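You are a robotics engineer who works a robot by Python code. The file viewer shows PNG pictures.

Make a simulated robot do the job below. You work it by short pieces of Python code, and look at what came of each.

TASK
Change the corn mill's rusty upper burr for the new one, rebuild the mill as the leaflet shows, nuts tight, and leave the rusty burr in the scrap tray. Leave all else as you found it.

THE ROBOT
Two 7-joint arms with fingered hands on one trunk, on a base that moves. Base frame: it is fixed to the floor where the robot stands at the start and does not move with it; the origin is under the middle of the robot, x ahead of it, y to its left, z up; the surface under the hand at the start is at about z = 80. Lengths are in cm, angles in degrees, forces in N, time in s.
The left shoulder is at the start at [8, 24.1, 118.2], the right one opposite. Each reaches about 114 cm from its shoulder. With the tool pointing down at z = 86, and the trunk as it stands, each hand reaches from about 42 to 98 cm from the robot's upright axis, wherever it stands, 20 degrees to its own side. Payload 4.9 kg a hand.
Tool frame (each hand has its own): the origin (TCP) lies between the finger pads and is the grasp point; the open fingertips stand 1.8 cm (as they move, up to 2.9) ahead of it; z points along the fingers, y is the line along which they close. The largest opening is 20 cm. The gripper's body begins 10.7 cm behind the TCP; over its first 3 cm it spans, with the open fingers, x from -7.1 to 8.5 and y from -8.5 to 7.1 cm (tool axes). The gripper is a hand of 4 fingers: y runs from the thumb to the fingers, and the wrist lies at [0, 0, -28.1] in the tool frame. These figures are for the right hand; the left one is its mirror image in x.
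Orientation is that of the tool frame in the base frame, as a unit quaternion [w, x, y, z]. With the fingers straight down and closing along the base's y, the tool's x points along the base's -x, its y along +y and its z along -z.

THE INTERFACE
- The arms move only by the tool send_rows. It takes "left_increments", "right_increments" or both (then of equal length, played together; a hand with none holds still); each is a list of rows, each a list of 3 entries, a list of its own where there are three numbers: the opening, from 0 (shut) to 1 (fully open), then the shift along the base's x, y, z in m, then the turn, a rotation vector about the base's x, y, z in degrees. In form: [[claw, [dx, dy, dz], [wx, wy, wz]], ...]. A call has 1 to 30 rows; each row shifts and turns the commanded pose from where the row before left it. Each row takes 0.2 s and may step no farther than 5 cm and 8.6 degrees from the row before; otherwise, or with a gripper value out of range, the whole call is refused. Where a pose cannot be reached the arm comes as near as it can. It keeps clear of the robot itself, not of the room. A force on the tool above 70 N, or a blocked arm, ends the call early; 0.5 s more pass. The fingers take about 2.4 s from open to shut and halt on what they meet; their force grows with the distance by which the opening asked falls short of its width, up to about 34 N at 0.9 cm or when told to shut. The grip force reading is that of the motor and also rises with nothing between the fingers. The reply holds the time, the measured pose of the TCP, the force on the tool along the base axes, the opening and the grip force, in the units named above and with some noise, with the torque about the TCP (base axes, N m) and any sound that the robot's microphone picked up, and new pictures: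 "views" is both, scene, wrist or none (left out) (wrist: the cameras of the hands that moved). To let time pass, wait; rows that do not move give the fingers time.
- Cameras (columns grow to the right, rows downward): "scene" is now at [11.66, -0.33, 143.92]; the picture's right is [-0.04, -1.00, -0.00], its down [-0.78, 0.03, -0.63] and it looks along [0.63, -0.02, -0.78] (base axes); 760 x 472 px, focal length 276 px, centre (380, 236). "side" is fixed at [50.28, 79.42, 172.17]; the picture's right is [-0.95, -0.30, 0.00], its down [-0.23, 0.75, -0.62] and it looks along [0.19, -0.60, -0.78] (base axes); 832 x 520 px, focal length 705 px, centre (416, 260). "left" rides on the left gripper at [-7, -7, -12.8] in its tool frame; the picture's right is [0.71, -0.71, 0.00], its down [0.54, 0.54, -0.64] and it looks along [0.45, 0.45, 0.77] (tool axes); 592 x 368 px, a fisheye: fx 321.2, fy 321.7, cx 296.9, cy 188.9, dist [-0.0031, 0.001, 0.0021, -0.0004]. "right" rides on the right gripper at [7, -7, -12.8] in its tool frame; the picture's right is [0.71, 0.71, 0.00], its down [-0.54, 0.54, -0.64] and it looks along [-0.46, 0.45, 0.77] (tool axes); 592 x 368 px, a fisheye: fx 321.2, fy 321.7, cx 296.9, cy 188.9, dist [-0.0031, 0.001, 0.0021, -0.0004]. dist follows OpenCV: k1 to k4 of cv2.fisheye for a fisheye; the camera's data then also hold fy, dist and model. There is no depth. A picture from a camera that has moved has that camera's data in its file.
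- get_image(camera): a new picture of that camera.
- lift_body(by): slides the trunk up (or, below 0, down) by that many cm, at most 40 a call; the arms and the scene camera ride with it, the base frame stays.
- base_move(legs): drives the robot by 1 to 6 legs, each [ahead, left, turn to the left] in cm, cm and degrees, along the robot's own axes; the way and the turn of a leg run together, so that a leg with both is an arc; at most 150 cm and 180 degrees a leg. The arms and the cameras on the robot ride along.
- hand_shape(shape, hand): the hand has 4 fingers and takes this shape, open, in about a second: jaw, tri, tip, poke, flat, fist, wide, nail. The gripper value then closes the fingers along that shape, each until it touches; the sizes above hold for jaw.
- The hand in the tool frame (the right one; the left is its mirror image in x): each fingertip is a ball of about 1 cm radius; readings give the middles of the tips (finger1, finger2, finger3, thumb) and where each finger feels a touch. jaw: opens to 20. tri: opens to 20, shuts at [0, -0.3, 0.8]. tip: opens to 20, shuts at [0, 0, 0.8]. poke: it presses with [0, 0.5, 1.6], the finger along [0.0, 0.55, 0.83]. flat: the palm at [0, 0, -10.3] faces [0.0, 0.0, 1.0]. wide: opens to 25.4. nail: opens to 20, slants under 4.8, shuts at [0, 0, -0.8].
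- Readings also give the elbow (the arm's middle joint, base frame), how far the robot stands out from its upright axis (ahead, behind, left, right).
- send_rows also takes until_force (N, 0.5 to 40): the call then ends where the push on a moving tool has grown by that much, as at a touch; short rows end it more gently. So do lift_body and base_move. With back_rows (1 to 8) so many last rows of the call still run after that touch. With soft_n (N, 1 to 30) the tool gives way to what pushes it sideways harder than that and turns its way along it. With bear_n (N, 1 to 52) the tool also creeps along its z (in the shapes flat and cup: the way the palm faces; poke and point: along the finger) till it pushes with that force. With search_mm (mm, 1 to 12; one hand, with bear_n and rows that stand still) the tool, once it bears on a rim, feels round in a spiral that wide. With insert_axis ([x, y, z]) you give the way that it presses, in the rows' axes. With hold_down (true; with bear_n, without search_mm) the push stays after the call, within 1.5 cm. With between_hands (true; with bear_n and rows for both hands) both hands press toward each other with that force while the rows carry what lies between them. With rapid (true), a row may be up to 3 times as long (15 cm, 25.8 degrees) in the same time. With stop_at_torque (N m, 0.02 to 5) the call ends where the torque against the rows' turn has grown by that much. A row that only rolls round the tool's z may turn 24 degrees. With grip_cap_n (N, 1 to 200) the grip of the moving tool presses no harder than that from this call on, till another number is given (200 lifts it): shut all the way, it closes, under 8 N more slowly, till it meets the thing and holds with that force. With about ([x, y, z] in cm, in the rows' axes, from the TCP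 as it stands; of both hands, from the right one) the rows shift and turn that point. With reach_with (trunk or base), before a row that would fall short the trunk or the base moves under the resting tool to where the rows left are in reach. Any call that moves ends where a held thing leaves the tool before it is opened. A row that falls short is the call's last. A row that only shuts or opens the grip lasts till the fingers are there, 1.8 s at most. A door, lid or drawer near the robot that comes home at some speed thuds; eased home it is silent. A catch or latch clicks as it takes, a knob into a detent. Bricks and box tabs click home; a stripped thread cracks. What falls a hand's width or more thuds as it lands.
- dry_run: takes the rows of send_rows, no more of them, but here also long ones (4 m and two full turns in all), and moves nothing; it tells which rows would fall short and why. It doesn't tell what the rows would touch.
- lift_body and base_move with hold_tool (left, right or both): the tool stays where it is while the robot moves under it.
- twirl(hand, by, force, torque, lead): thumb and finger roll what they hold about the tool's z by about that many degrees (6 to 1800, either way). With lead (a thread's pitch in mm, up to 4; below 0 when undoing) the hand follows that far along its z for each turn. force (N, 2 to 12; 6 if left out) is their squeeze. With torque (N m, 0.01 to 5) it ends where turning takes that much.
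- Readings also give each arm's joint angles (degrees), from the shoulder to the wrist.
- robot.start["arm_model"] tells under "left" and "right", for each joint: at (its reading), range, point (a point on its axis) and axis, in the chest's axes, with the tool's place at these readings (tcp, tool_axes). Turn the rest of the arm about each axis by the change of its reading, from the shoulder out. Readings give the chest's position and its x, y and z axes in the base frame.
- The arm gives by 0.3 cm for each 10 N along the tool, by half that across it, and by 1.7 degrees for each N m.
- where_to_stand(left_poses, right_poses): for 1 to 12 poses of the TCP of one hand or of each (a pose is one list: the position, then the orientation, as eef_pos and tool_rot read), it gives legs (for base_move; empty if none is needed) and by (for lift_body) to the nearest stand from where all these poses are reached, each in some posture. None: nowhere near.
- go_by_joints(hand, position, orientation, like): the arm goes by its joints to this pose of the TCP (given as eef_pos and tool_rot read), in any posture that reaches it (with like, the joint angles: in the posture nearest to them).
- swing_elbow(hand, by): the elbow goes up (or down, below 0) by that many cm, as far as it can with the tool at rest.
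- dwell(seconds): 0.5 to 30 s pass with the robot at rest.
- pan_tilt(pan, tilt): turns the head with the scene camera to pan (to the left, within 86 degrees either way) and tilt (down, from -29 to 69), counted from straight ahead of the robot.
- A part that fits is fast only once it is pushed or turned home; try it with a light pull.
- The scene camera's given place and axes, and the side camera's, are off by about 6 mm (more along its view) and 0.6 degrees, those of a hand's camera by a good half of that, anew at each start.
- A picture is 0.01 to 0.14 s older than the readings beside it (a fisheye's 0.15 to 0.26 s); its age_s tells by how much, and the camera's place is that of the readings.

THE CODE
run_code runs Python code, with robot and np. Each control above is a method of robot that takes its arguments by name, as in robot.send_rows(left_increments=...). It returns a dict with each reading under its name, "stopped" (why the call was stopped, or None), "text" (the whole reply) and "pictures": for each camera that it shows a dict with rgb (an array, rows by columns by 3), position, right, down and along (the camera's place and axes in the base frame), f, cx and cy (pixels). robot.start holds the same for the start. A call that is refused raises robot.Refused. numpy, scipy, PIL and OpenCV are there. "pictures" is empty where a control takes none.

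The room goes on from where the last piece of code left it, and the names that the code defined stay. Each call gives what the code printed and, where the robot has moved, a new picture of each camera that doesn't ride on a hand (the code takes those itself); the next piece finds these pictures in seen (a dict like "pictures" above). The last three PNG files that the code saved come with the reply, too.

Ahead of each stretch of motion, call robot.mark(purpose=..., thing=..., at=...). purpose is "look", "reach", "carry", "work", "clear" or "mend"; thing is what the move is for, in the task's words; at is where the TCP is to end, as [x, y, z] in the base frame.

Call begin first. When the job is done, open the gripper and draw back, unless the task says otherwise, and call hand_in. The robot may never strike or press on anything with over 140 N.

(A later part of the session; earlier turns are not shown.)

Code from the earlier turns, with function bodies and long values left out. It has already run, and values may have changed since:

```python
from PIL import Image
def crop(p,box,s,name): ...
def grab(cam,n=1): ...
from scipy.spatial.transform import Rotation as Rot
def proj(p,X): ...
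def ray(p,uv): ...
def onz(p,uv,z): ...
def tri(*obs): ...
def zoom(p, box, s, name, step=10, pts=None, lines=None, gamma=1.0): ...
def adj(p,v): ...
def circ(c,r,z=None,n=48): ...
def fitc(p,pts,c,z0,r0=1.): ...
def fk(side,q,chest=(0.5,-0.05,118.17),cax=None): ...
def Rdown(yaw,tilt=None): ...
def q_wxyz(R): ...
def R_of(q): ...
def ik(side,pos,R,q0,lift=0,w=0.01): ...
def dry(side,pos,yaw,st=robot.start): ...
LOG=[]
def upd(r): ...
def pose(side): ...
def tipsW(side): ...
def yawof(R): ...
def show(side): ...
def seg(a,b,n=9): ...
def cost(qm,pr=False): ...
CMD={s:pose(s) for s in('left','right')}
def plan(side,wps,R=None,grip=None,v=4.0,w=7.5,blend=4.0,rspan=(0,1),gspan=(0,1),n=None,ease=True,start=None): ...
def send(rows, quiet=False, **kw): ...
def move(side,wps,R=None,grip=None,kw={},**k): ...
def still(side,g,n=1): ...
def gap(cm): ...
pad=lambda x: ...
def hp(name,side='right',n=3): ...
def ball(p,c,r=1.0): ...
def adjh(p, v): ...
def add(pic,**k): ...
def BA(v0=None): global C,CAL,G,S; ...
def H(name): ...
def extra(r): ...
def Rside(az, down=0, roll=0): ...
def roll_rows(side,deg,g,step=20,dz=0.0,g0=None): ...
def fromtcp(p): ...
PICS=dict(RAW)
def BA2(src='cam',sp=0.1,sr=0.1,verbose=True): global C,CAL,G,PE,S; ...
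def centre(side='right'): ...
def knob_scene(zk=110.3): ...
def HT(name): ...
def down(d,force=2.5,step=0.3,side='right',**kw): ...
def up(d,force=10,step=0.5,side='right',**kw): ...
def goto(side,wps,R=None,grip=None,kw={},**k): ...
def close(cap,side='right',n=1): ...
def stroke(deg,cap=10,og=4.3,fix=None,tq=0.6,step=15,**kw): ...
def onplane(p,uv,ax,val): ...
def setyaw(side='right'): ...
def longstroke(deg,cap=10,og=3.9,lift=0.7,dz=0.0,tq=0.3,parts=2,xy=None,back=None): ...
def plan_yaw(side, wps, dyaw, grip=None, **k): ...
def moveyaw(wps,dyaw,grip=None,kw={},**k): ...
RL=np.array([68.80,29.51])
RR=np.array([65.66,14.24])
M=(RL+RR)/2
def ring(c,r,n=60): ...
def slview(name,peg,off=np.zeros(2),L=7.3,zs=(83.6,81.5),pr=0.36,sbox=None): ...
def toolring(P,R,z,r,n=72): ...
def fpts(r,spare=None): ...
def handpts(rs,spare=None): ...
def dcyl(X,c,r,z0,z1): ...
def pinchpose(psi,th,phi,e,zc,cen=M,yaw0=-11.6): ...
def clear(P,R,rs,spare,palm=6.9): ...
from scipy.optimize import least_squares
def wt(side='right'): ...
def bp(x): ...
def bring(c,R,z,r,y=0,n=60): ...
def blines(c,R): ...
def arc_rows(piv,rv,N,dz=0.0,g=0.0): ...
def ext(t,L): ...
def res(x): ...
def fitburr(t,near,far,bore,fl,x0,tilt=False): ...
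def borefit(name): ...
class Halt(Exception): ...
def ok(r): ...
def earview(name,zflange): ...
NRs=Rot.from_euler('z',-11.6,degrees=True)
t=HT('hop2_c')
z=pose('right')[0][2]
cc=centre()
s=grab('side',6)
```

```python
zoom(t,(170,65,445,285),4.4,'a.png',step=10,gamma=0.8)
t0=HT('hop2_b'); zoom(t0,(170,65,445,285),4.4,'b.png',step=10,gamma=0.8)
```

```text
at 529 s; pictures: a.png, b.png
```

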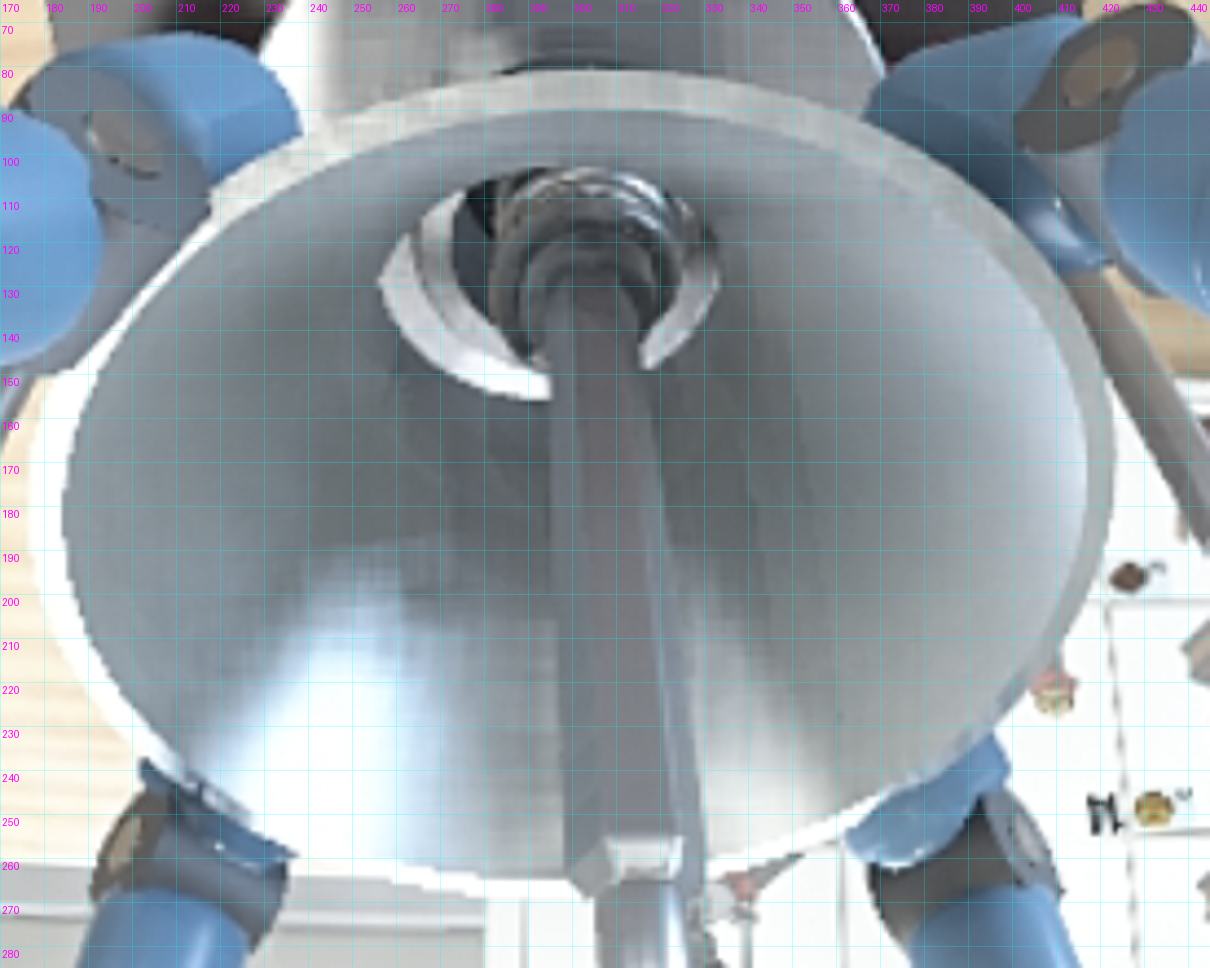

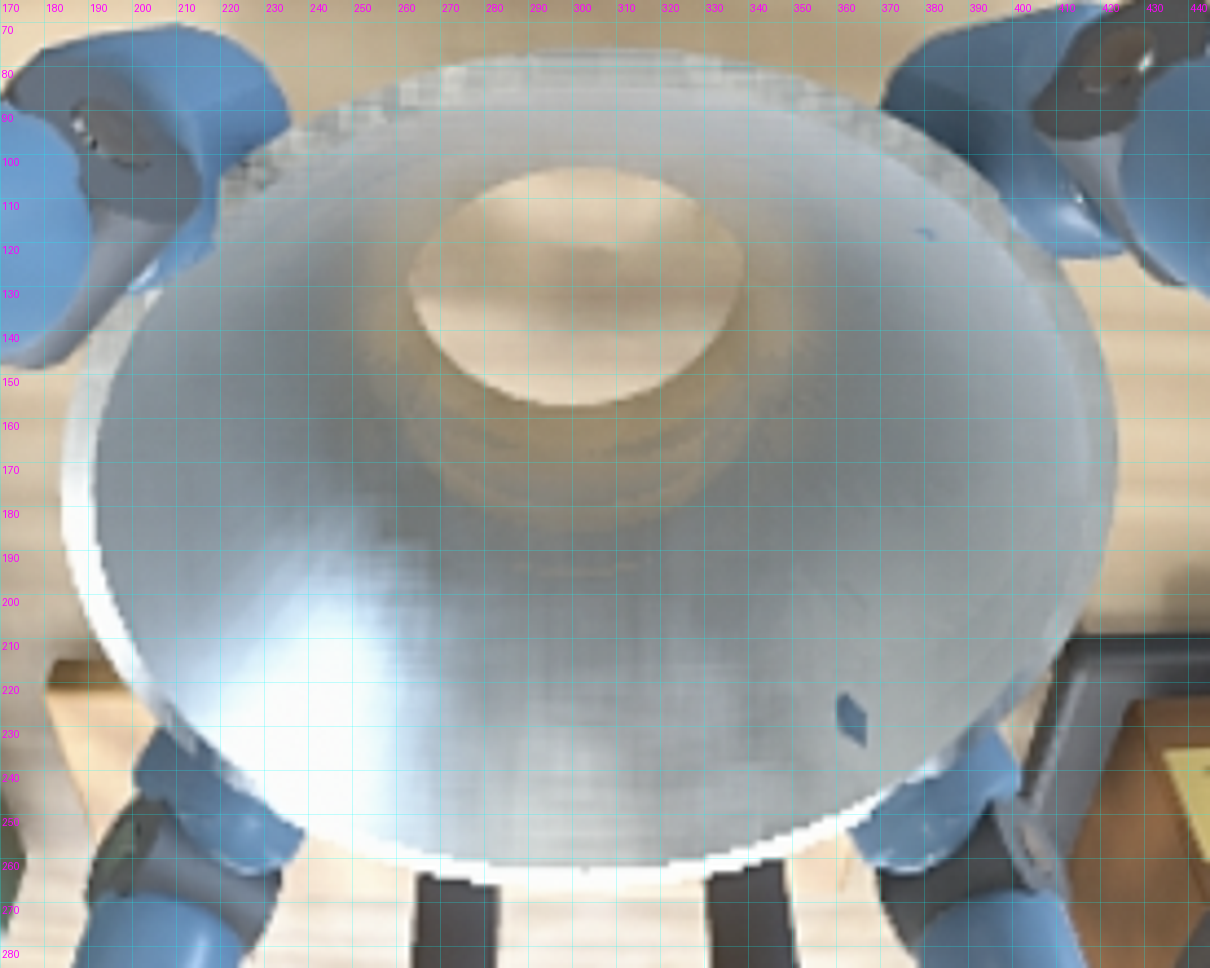

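```python
def px(L): return np.array(L,float)/4.4+[170,65]
def dist_to(t,L,pts):
    q=proj(t,L); d=[]
    for p_ in pts:
        a=q[:-1]; b=q[1:]; ab=b-a; s=np.clip(((p_-a)*ab).sum(1)/(ab**2).sum(1),0,1); d.append(np.linalg.norm(a+s[:,None]*ab-p_,axis=1).min())
    return np.array(d)
rim0=px([(95,490),(600,88),(1090,450),(580,867),(200,740),(175,295),(1030,660),(850,800),(340,820)]); nb0=px([(409,285),(440,345),(500,390),(575,405),(660,385),(720,335),(743,280)]); nt0=px([(450,212),(520,175),(590,167),(660,180),(720,220)])
rim1=px([(63,500),(590,110),(1086,450),(540,880),(200,275),(960,215),(130,700),(1030,660),(850,812)]); nb1=px([(378,285),(410,340),(470,385),(550,400),(650,368),(700,320),(721,280)]); nt1=px([(415,225),(480,182),(560,168),(640,180)])
def hres(t,c,R,d,rim,nb,nt): return np.r_[dist_to(t,bring(c,R,d[1],d[0],n=200),rim),dist_to(t,bring(c,R,0,d[2],n=200),nb),dist_to(t,bring(c,R,d[3],d[2],n=200),nt)]
P0=PICS['hop2_b']['tcp'][0]
f0=least_squares(lambda x:hres(t0,np.array([x[0],x[1],P0[2]-6.1]),Rot.identity(),x[2:],rim0,nb0,nt0),[P0[0],P0[1],5.45,6.8,2.5,1.9]); print(f0.x.round(2),(f0.x[:2]-P0[:2]).round(2),np.abs(f0.fun).max().round(1))
P1=PICS['hop2_c']['tcp'][0]
f1=least_squares(lambda x:hres(t,x[:3],Rot.from_rotvec(np.radians([x[3],x[4],0])),f0.x[2:],rim1,nb1,nt1),[P1[0],P1[1]-0.3,P1[2]-5.8,-3,0]); print(f1.x.round(2),np.abs(f1.fun).max().round(1))
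print('collar seen at',onz(t,((272.5+325)/2,117.5),95.55))
```

```text
[44.76  4.03  5.46  7.15  2.57  2.25] [0.18 0.03] 2.6
[66.81 21.62 96.87 -2.97  3.37] 2.8
collar seen at [67.11556902 21.81162318 95.55      ]
at 529 s; pictures: none, as the robot has not moved
```

```python
P,R=pose('right'); Rn=Rot.from_rotvec(np.radians([2.8,-3.0,0]))*CMD['right'][1]
r=goto('right',[[P[0]+0.03,P[1]-0.05,P[2]-0.6]],Rn,n=3,kw=dict(until_force=2.5))
hp('hop2_d'); t=HT('hop2_d'); zoom(t,(240,70,365,190),8,'a.png',step=10,lines=[ring([M[0],M[1],95.55],2.33),ring([M[0],M[1],95.55],1.75)])
if not r['stopped']: r=down(3.0,force=2.5,step=0.2)
hp('hop2_e'); t=HT('hop2_e'); zoom(t,(170,45,445,285),4,'b.png',step=10,gamma=0.8)
s=grab('side',6); zoom(adj(s,CAL[:6]),(375,200,480,320),8,'c.png',step=0,gamma=0.8,lines=[ring([M[0],M[1],93.65],2.75)])
```

```text
right t 530.3 pos [ 67.17  21.79 101.76] yaw -56.7 z [ 0.045  0.05  -0.998] F [-0.1, 0.3, -1.0] T [0.03, -0.01, 0.0] gap 9.34 grip 4.8 stop None
   tips [[5.32, 0.0, 0.71], [0.08, 5.58, 0.8], [-5.47, -0.05, 0.75], [0.03, -5.5, 0.7]] q [-0.7, 84.9, -88.0, 77.1, 82.4, -87.3, 44.5] {'right_touch': [[4.59, 0.05, 0.33], [0.02, 4.91, 0.34], [-4.77, 0.02, 0.34], [0.03, -5.46, -1.48]]}
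   cmd-meas [0.01 0.11 0.03]
    ["right joints allow a turn about the tool's z of: [130.0, -210.0]"]
right t 533.8 pos [67.23 21.86 98.79] yaw -56.8 z [ 0.052  0.047 -0.998] F [-0.8, 0.1, 0.1] T [-0.01, 0.02, 0.01] gap 8.76 grip 2.3 stop None
   tips [[5.08, 0.01, 0.68], [0.05, 5.28, 0.82], [-5.19, -0.11, 0.73], [-0.01, -5.05, 0.63]] q [-0.9, 83.5, -89.9, 76.7, 81.0, -85.1, 44.6] {'right_touch': [[4.48, 0.01, 0.2], [0.04, 4.61, 0.28], [-4.47, -0.03, 0.31], [-0.04, -5.31, -2.15]]}
   cmd-meas [-0.05  0.04 -0.  ]
    ["right joints allow a turn about the tool's z of: [130.0, -210.0]"]
at 534 s; pictures: scene, side, a.png, b.png, c.png
```

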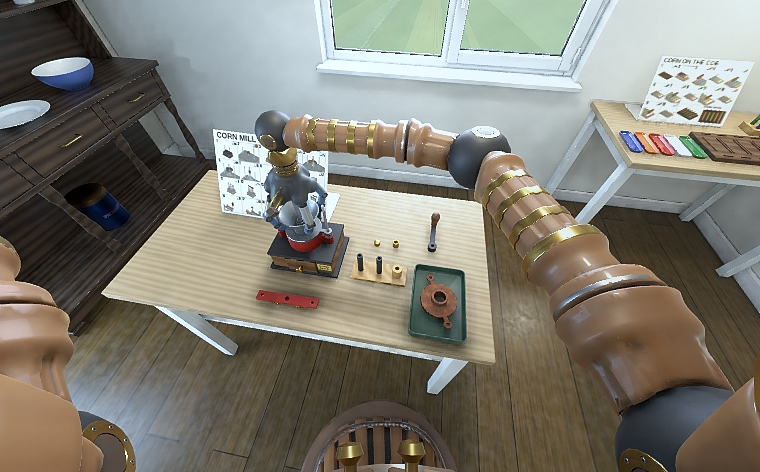

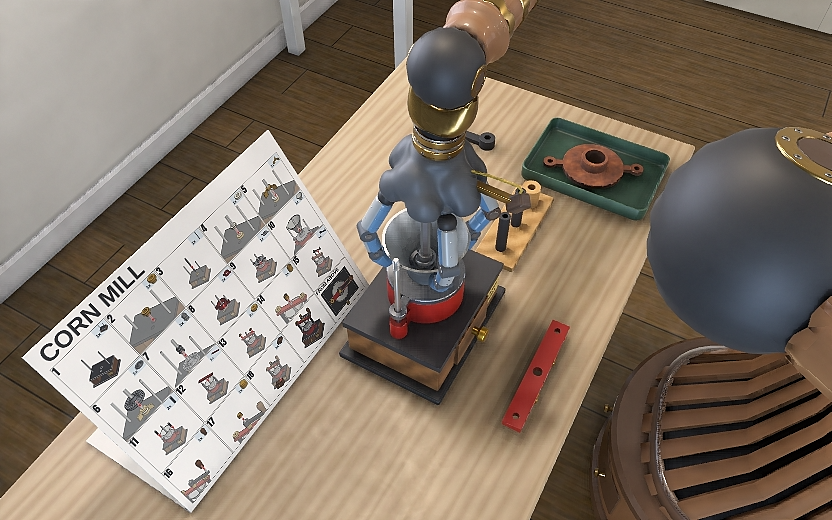

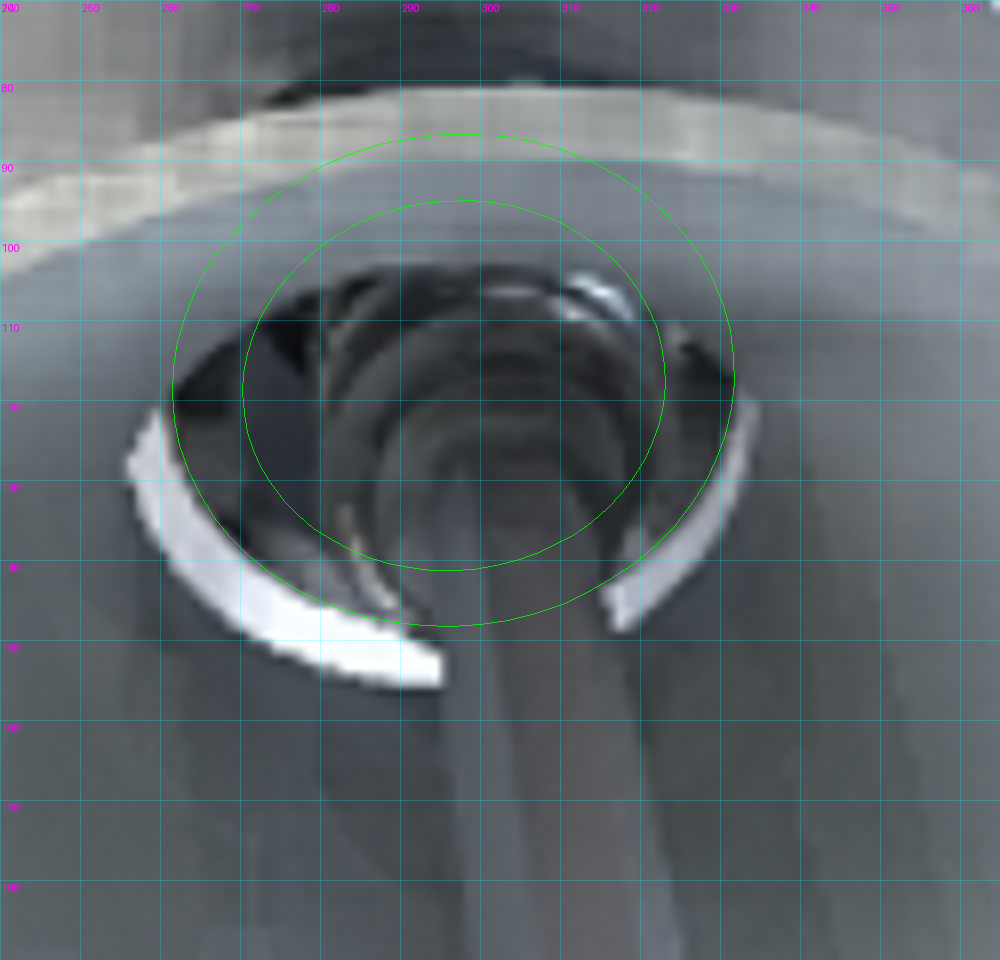

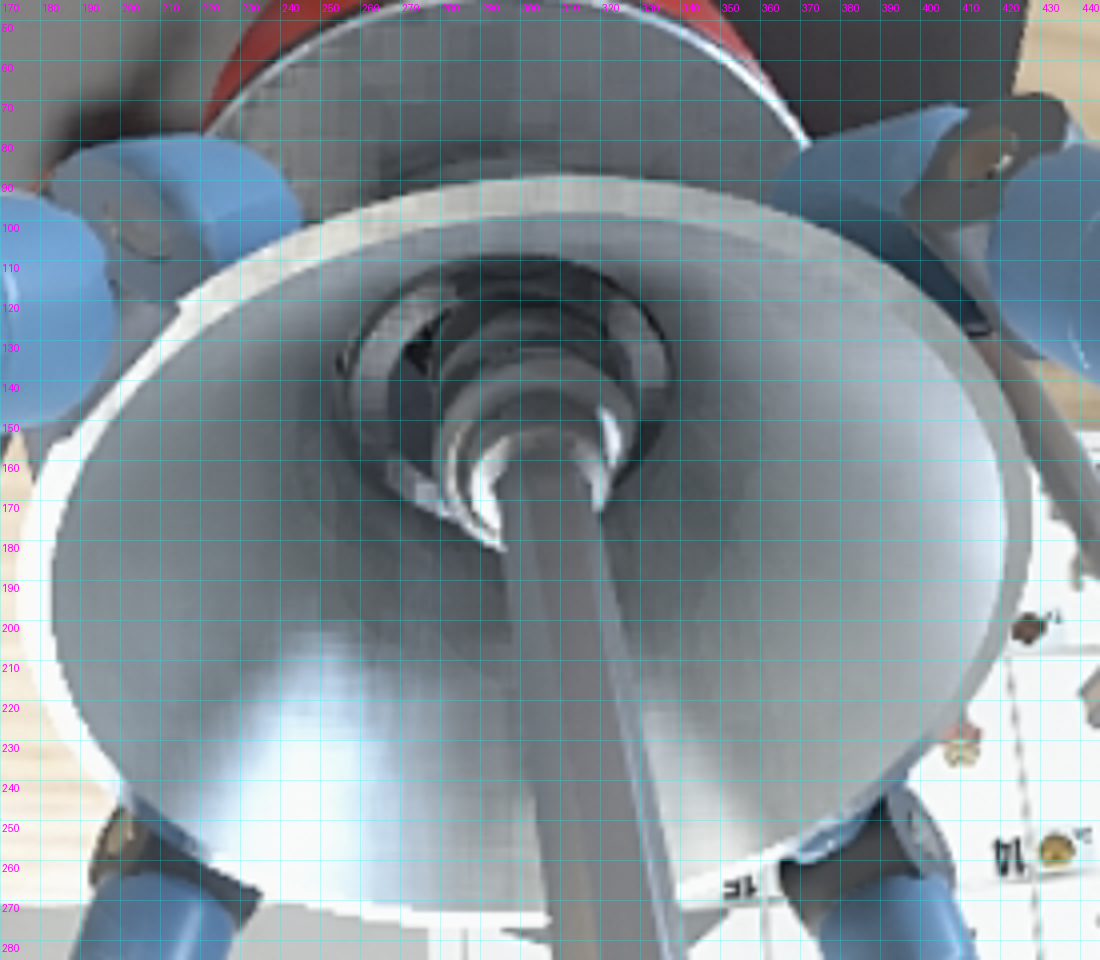

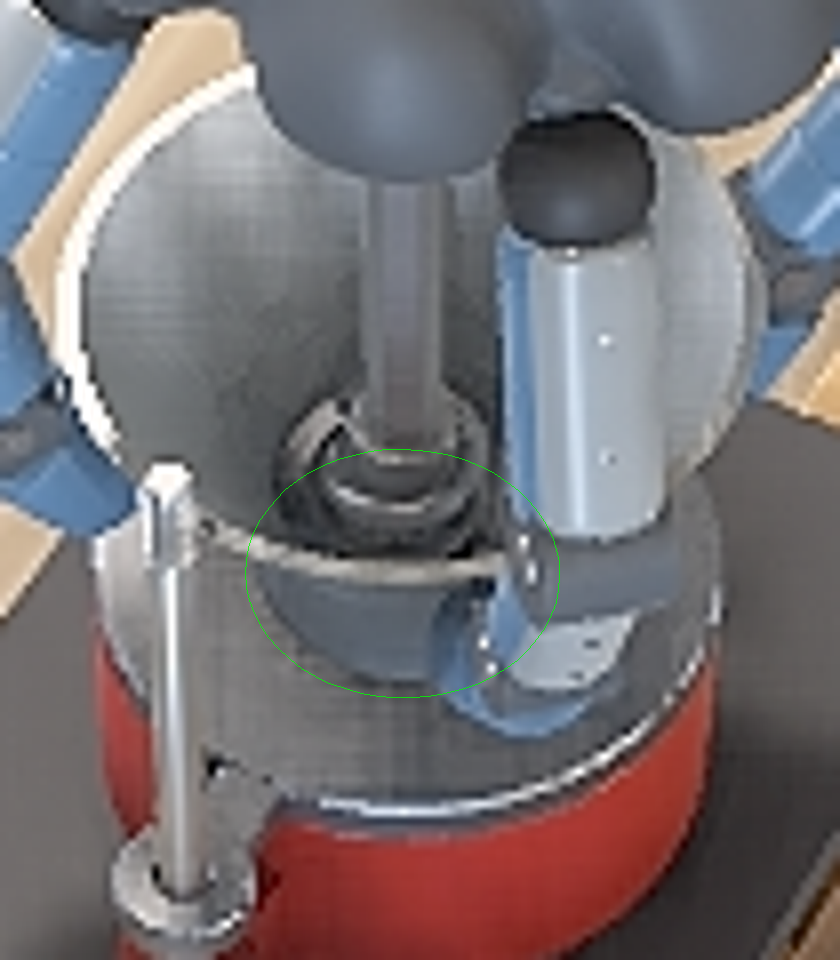

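```python
try:
    robot.mark(purpose='clear',thing='hopper',at=[67.3,21.9,112])
    r=ok(send({'right':still('right',gap(13.9),1)},quiet=True))
    r=ok(goto('right',[[67.31,21.89,106.04]],Rdown(-57),v=2.5))
except Halt as e: print('HALT',e)
hp('hop2_f'); t=HT('hop2_f'); t0=HT('hop_above')
ln=[ring([M[0],M[1],100.75],5.85)]
A=zoom(t,(195,10,405,215),3.2,None,step=10,lines=ln); B=zoom(t0,(195,10,405,215),3.2,None,step=10,lines=ln)
im=Image.new('RGB',(A.width*2,A.height)); im.paste(A,(0,0)); im.paste(B,(A.width,0)); im.save('a.png')
s=grab('side',6); A=zoom(adj(s,CAL[:6]),(375,195,480,325),6,None,step=10,gamma=0.8); B=zoom(adj(PICS['side_hop'],CAL[:6]),(375,195,480,325),6,None,step=10,gamma=0.8)
im=Image.new('RGB',(A.width*2,A.height)); im.paste(A,(0,0)); im.paste(B,(A.width,0)); im.save('b.png')
```

```text
right t 536.9 pos [ 67.26  22.01 105.82] yaw -56.9 z [-0.003 -0.005 -1.   ] F [1.2, -0.2, -0.1] T [0.02, -0.02, 0.01] gap 13.77 grip 0.0 stop None
   tips [[7.94, -0.02, 0.79], [0.03, 7.92, 0.81], [-7.88, 0.0, 0.81], [-0.04, -7.88, 0.79]] q [-3.6, 88.5, -86.5, 71.9, 87.4, -92.8, 42.2] {}
   cmd-meas [ 0.05 -0.12  0.22]
    ["right joints allow a turn about the tool's z of: [130.0, -210.0]"]
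at 537 s; pictures: scene, side, a.png, b.png
```

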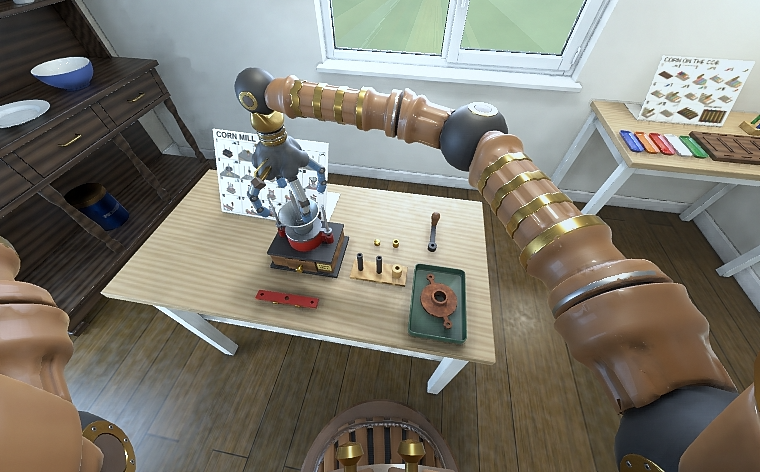

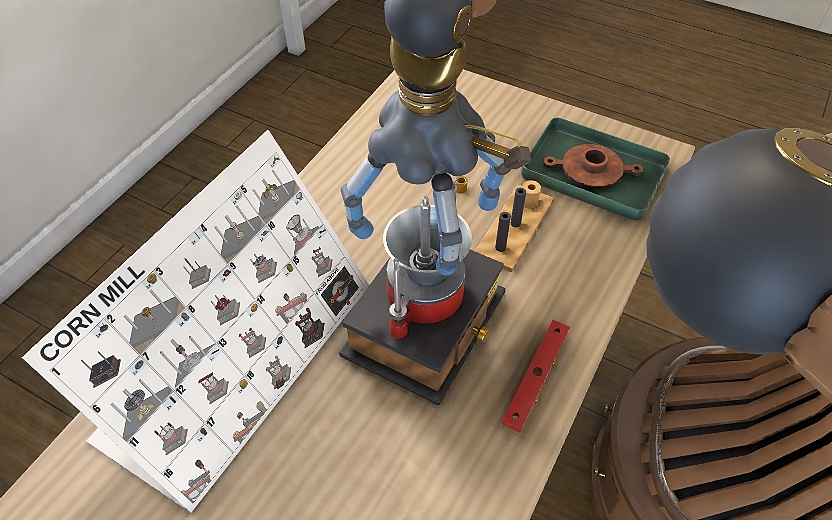

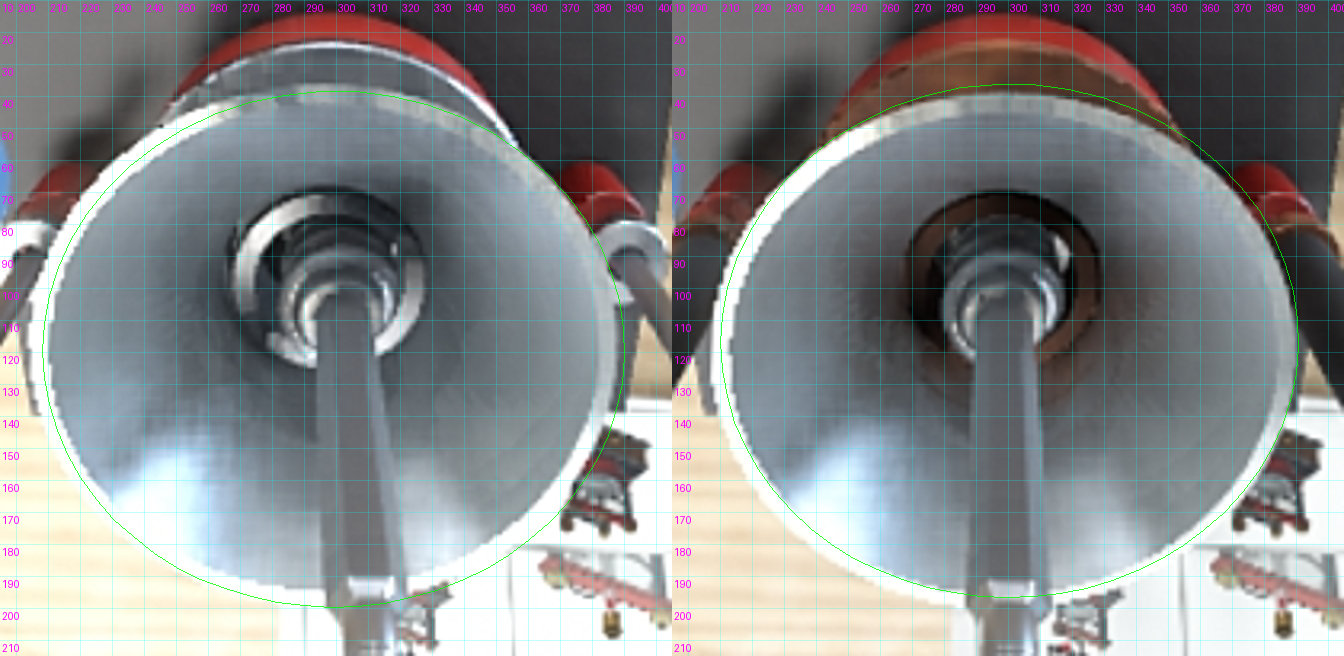

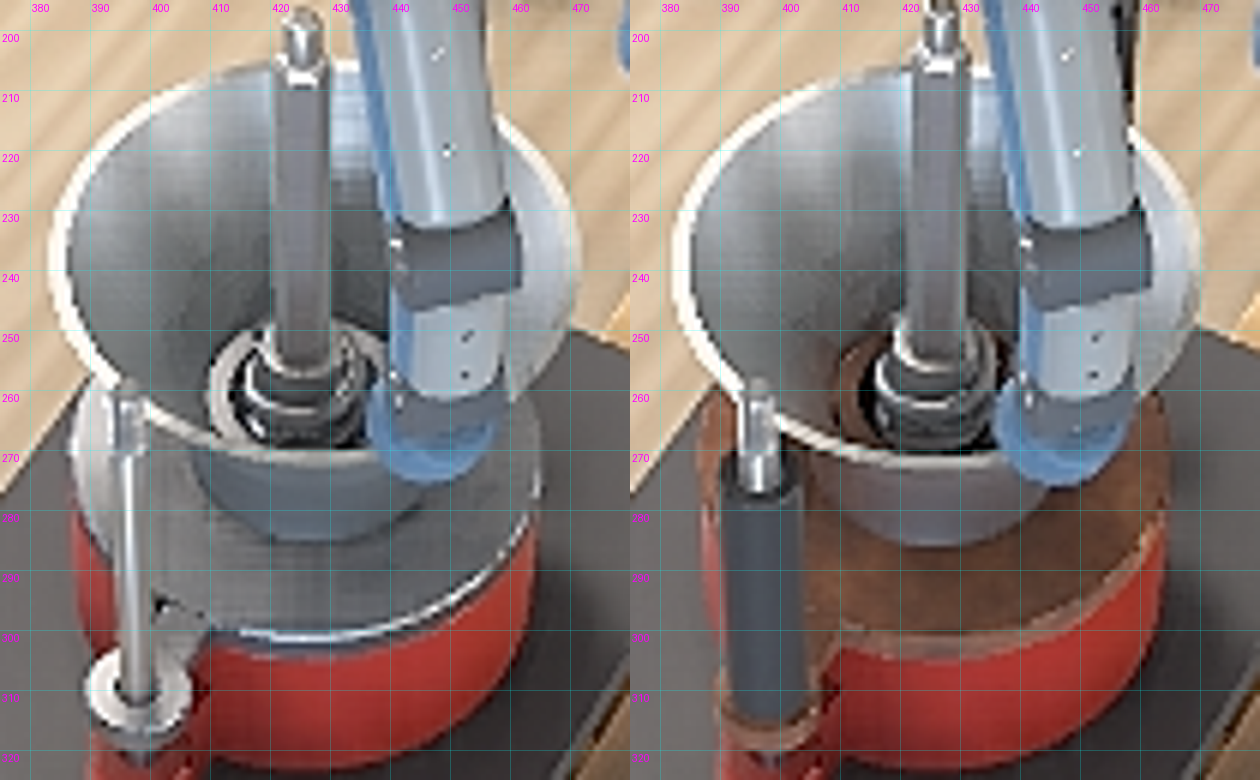

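```python
def sleeve_top(name,guess,z,show_=True):
    t=HT(name); u,v=proj(t,[[guess[0],guess[1],z]])[0]
    a=PICS[name]['rgb'].astype(float).mean(2); from scipy import ndimage as ni
    u0,v0=int(u),int(v); sub=a[v0-16:v0+17,u0-16:u0+17]; lo=np.percentile(sub,4); hi=lo+22
    m=np.clip((hi-sub)/(hi-lo-6),0,1); lab,nl=ni.label(m>0.5); yy,xx=np.mgrid[v0-16:v0+17,u0-16:u0+17]
    k=lab[16,16] if lab[16,16] else 1+int(np.argmin([np.hypot(*(np.array(ni.center_of_mass(lab==j+1))-16)) for j in range(nl)]))
    w=m*ni.binary_dilation(lab==k); uv=((w*xx).sum()/w.sum()+.5,(w*yy).sum()/w.sum()+.5); X=np.array(onz(t,uv,z)).ravel()
    print('hole px',np.round(uv,1),'area',w.sum().round(),'->',X.round(2)); return X
ZT=89.4
for nm,g in(('slL_parked',(59.35,4.75)),('slR_parked',(58.1,-1.25))): sleeve_top(nm,g,ZT)
sleeve_top('slR_grip',RR,102.05); sleeve_top('slL_grip',RL,102.05)
try:
    robot.mark(purpose='reach',thing='left sleeve',at=[59.35,4.75,89.15])
    r=ok(move('right',[[67.2,21.9,113.5],[61,8,111],[59.35,4.75,101],[59.35,4.75,92.5]],Rdown(-56.8),gap(4.0),blend=[3,6,4],gspan=(0.25,0.8)))
except Halt as e: print('HALT',e)
hp('slL2_a'); X=sleeve_top('slL2_a',(59.35,4.75),ZT); t=HT('slL2_a')
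zoom(t,(260,70,345,200),7,'a.png',step=10,lines=[ring([X[0],X[1],ZT],0.85),ring([X[0],X[1],81.1],0.85)])
```

```text
hole px [303.4 142.8] area 135.0 -> [59.59  4.77 89.4 ]
hole px [301.7 141.4] area 130.0 -> [58.24 -1.24 89.4 ]
hole px [310.5 183. ] area 3.0 -> [ 65.45  14.73 102.05]
hole px [295.5 184.9] area 22.0 -> [ 68.79  29.11 102.05]
right t 539.9 pos [59.26  4.82 92.41] yaw -56.9 z [-0.003 -0.005 -1.   ] F [-0.5, -0.2, -0.3] T [-0.01, 0.01, -0.01] gap 4.36 grip 4.0 stop None
   tips [[2.82, -0.03, 0.58], [0.05, 2.79, 0.78], [-2.71, -0.04, 0.72], [0.05, -2.87, 0.73]] q [20.8, 78.9, -96.6, 103.7, 77.6, -86.5, 50.6] {}
   cmd-meas [ 0.09 -0.07  0.09]
    ["right joints allow a turn about the tool's z of: [130.0, -220.0]"]
hole px [301.1 148.8] area 130.0 -> [59.4   4.73 89.4 ]
at 540 s; pictures: scene, side, a.png
```

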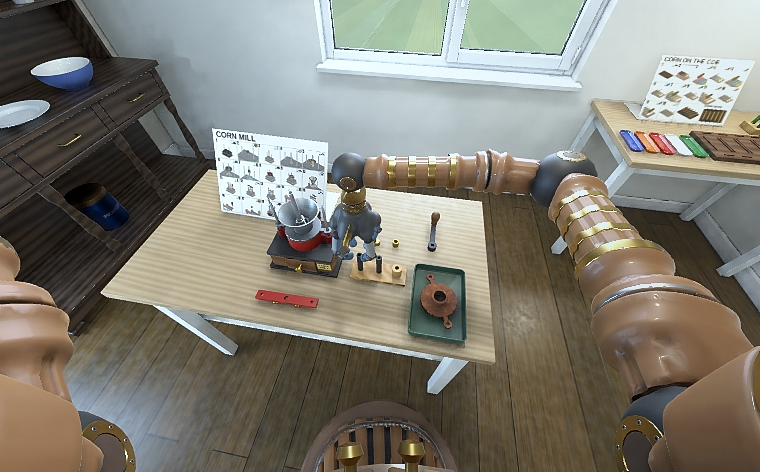

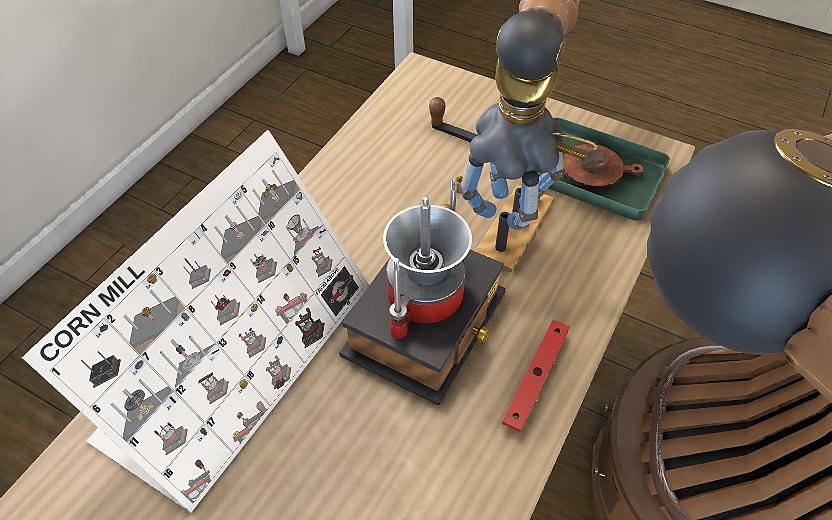

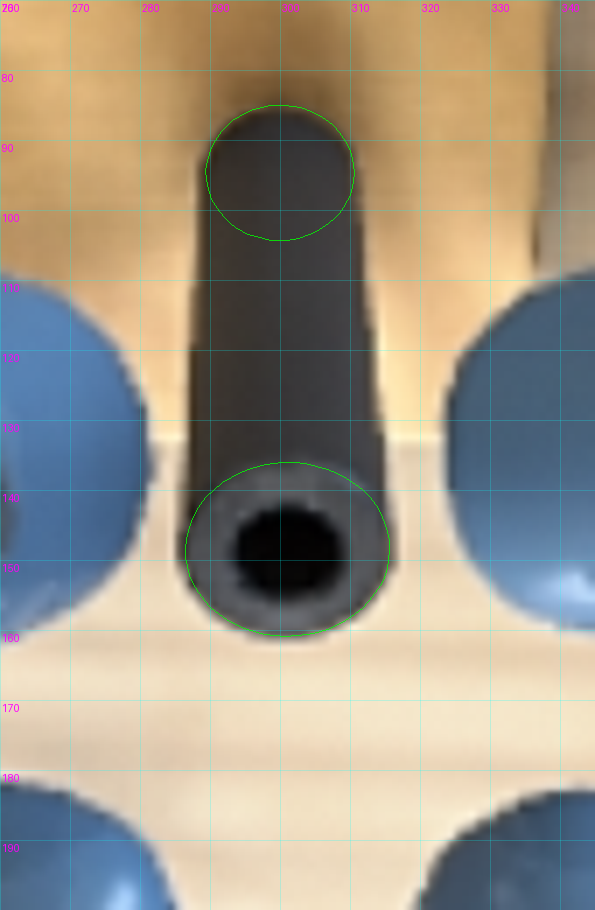

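```python
def rodview(name,rod,L=8.0):
    p=hp(name); t=HT(name); c=centre(); z=pose('right')[0][2]
    s=grab('side',6); PICS['s_'+name]=s; sa=adj(s,CAL[:6])
    ln=[ring([rod[0],rod[1],104.55],0.4),ring([rod[0],rod[1],z-L],0.88),ring([c[0],c[1],z+0.3],0.88),np.array([[rod[0],rod[1],zz] for zz in np.linspace(94,104,8)])]
    A=zoom(t,(270,65,335,200),7.5,None,step=10,lines=ln)
    u,v=proj(sa,[[rod[0],rod[1],z-L]])[0]
    B=zoom(sa,(u-25,v-50,u+25,v+26),13,None,step=10,lines=ln,gamma=0.8)
    im=Image.new('RGB',(A.width+B.width,max(A.height,B.height))); im.paste(A,(0,0)); im.paste(B,(A.width,0)); im.save('a.png')
    print('pred foot ring hand',ext(t,ln[1]).round(1),'side',ext(sa,ln[1]).round(1),'rod top side',proj(sa,[[rod[0],rod[1],104.55]]).round(1),'rod hand',proj(t,[[rod[0],rod[1],zz] for zz in(96,100,103)]).round(1).tolist())
try:
    r=ok(goto('right',[[X[0],X[1],89.1]],None,gap(3.4),v=1.2,kw=dict(until_force=3)))
    r=ok(close(9,n=2)); centre(); assert all(LOG[-1].get('right_touch',[None]))
    robot.mark(purpose='carry',thing='left sleeve',at=[RL[0],RL[1],102.7])
    P=CMD['right'][0]
    r=ok(move('right',[[P[0],P[1],92.5]],v=1.2,kw=dict(until_force=5,quiet=True)))
    r=ok(move('right',[[P[0],P[1],106],[59.5,14,115],[63.5,27,115.5],[RL[0],RL[1],115.5],[RL[0],RL[1],113.3]],blend=[6,6,3,1.2],v=3.5))
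except Halt as e: print('HALT',e)
rodview('slL2_b',RL)
```

```text
right t 541.7 pos [59.3   4.73 88.97] yaw -56.7 z [-0.003 -0.005 -1.   ] F [-1.1, 0.4, -0.2] T [0.02, -0.01, -0.01] gap 3.48 grip 0.0 stop None
   tips [[2.7, -0.02, 0.72], [-0.03, 2.75, 0.76], [-2.68, 0.03, 0.75], [0.03, -2.7, 0.69]] q [20.8, 76.5, -98.5, 102.0, 74.9, -84.9, 49.7] {}
   cmd-meas [0.1  0.   0.13]
    ["right joints allow a turn about the tool's z of: [140.0, -220.0]"]
right t 543.4 pos [59.32  4.73 88.96] yaw -56.9 z [-0.003 -0.005 -1.   ] F [0.3, 0.4, 0.2] T [0.02, -0.02, 0.05] gap 1.1 grip 8.1 stop None
   tips [[1.72, 0.1, 0.78], [0.0, 1.81, 0.84], [-1.53, -0.01, 0.82], [-0.04, -1.38, 0.76]] q [20.8, 76.5, -98.5, 102.0, 74.9, -84.9, 49.7] {'right_touch': [[0.97, 0.26, 0.82], [0.09, 1.11, 0.84], [-0.85, 0.23, 0.73], [0.17, -0.71, 0.74]]}
   cmd-meas [0.08 0.   0.14]
    ["right joints allow a turn about the tool's z of: [140.0, -220.0]"]
   centre tool [0.09 0.21] r 1.62 world [59.45  4.92 88.16]
right t 549.5 pos [ 68.9   29.34 113.35] yaw -56.9 z [-0.    -0.004 -1.   ] F [0.3, -1.2, -0.2] T [-0.01, 0.01, -0.02] gap 1.09 grip 9.2 stop None
   tips [[1.72, -0.09, 0.8], [0.0, 1.81, 0.84], [-1.53, -0.01, 0.82], [-0.04, -1.38, 0.76]] q [-16.2, 93.5, -83.9, 52.7, 88.9, -96.9, 35.7] {'right_touch': [[1.01, 0.34, 0.79], [0.0, 1.25, 0.8], [-0.83, 0.25, 0.8], [0.07, -0.57, 0.78]]}
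   cmd-meas [-0.1   0.17 -0.05]
    ["right joints allow a turn about the tool's z of: [130.0, -200.0]"]
   centre tool [0.1  0.21] r 1.62 world [ 69.02  29.54 112.54]
pred foot ring hand [290.7 315.5  96.9 119.3] side [389.1 403.6 251.3 262.7] rod top side [[396.4 261.1]] rod hand [[301.4, 68.6], [302.0, 82.5], [302.6, 95.7]]
at 550 s; pictures: scene, side, a.png
```

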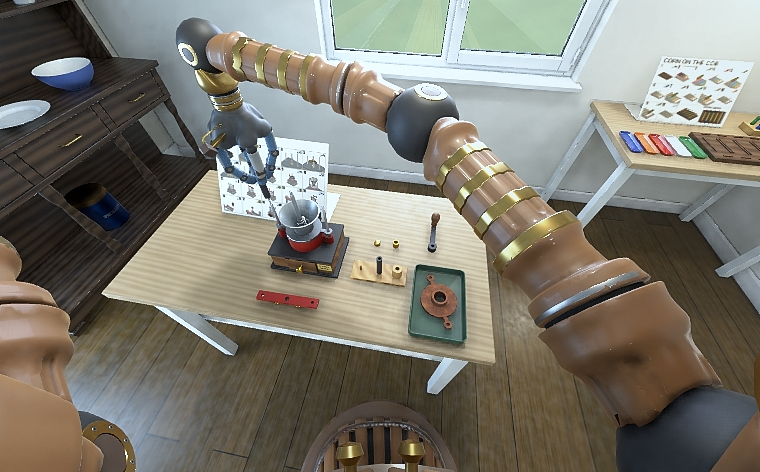

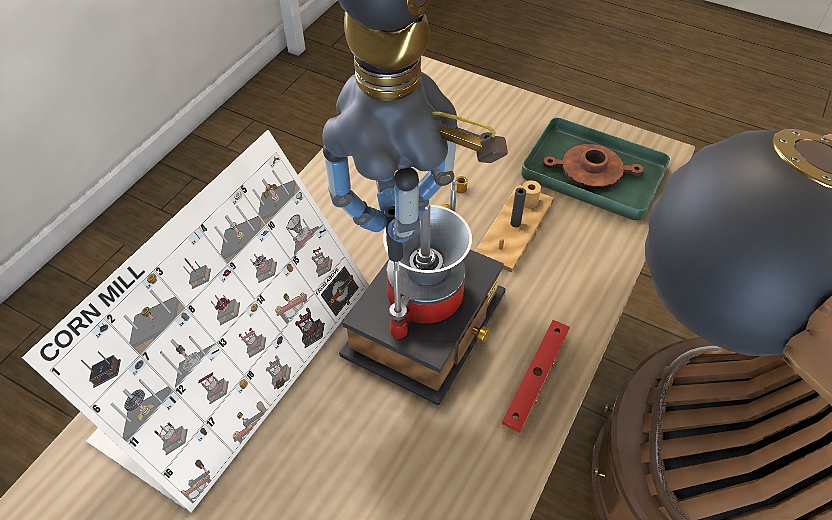

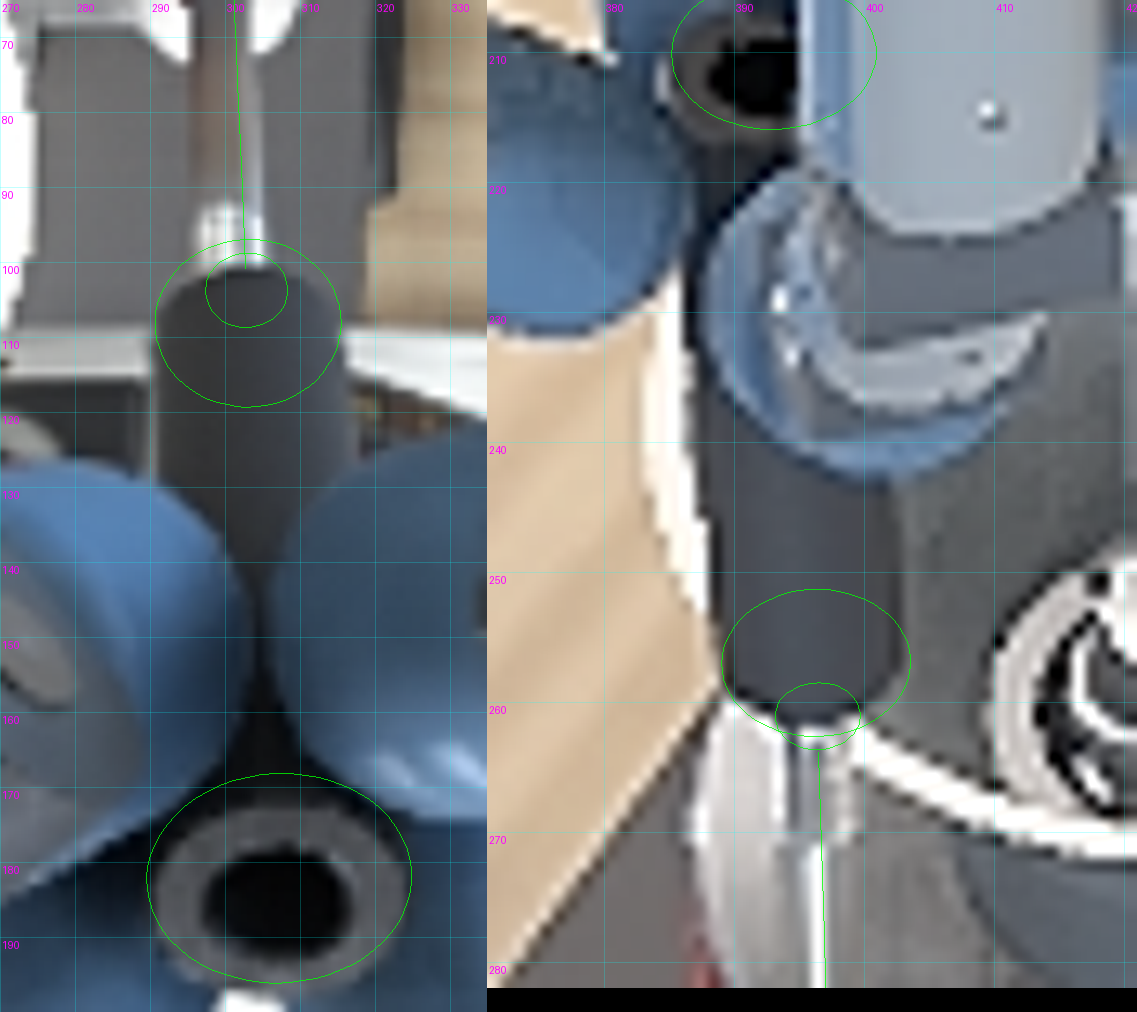

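```python
P=pose('right')[0]; tgt=P[:2]+[-0.115,-0.16]
r=goto('right',[[tgt[0],tgt[1],112.85]],n=2); print('err',(pose('right')[0][:2]-tgt).round(2))
r=down(2.0,force=2.5,step=0.25)
if not r['stopped']:
    r=goto('right',[[RL[0]-0.12,RL[1]-0.15,102.75]],v=1.5,kw=dict(until_force=3))
wt()
p=hp('slL2_c'); Image.fromarray(p['rgb']).resize((1184,736),Image.BICUBIC).save('a.png')
s=grab('side',6); zoom(adj(s,CAL[:6]),(365,215,470,345),7,'b.png',step=0,gamma=0.8)
```

```text
right t 550.3 pos [ 68.75  29.29 112.68] yaw -56.9 z [-0.    -0.004 -1.   ] F [0.1, 0.7, -0.8] T [0.0, 0.0, 0.01] gap 1.09 grip 9.2 stop None
   tips [[1.72, -0.09, 0.8], [0.0, 1.81, 0.84], [-1.53, -0.01, 0.82], [-0.04, -1.38, 0.76]] q [-15.7, 93.0, -83.9, 53.6, 88.7, -96.7, 36.2] {'right_touch': [[0.98, 0.3, 0.81], [0.03, 1.23, 0.78], [-0.82, 0.17, 0.81], [0.1, -0.54, 0.77]]}
   cmd-meas [ 0.04 -0.11  0.17]
    ["right joints allow a turn about the tool's z of: [130.0, -200.0]"]
err [-0.04  0.11]
right t 551.5 pos [ 68.61  29.24 112.55] yaw -56.9 z [-0.003 -0.005 -1.   ] F [-0.3, -0.8, -0.9] T [0.0, 0.0, 0.01] gap 1.09 grip 8.9 stop stopped in row 3 (right hand): the force on the tool changed by as much as was asked; the commanded pose now lies on the row's line, as far along as the tool got
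   tips [[1.72, -0.09, 0.8], [0.0, 1.81, 0.84], [-1.52, 0.08, 0.75], [-0.04, -1.38, 0.76]] q [-15.6, 92.7, -83.8, 53.8, 88.4, -96.6, 36.2] {'right_touch': [[0.93, 0.29, 0.79], [0.07, 1.23, 0.87], [-0.73, 0.25, 0.8], [0.12, -0.53, 0.76]]}
   cmd-meas [0. 0. 0.]
    ["right joints allow a turn about the tool's z of: [130.0, -200.0]", "stopped in row 3 (right hand): the force on the tool changed by as much as was asked; the commanded pose now lies on the row's line, as far along as the tool got"]
tips [[67.59, 30.63, 111.75], [70.12, 30.22, 111.7], [69.51, 28.01, 111.8], [67.47, 28.45, 111.8]]
touch [[68.34, 30.17, 111.76], [69.6, 29.97, 111.67], [69.22, 28.76, 111.75], [68.1, 29.05, 111.79]]
at 551 s; pictures: scene, side, a.png, b.png
```

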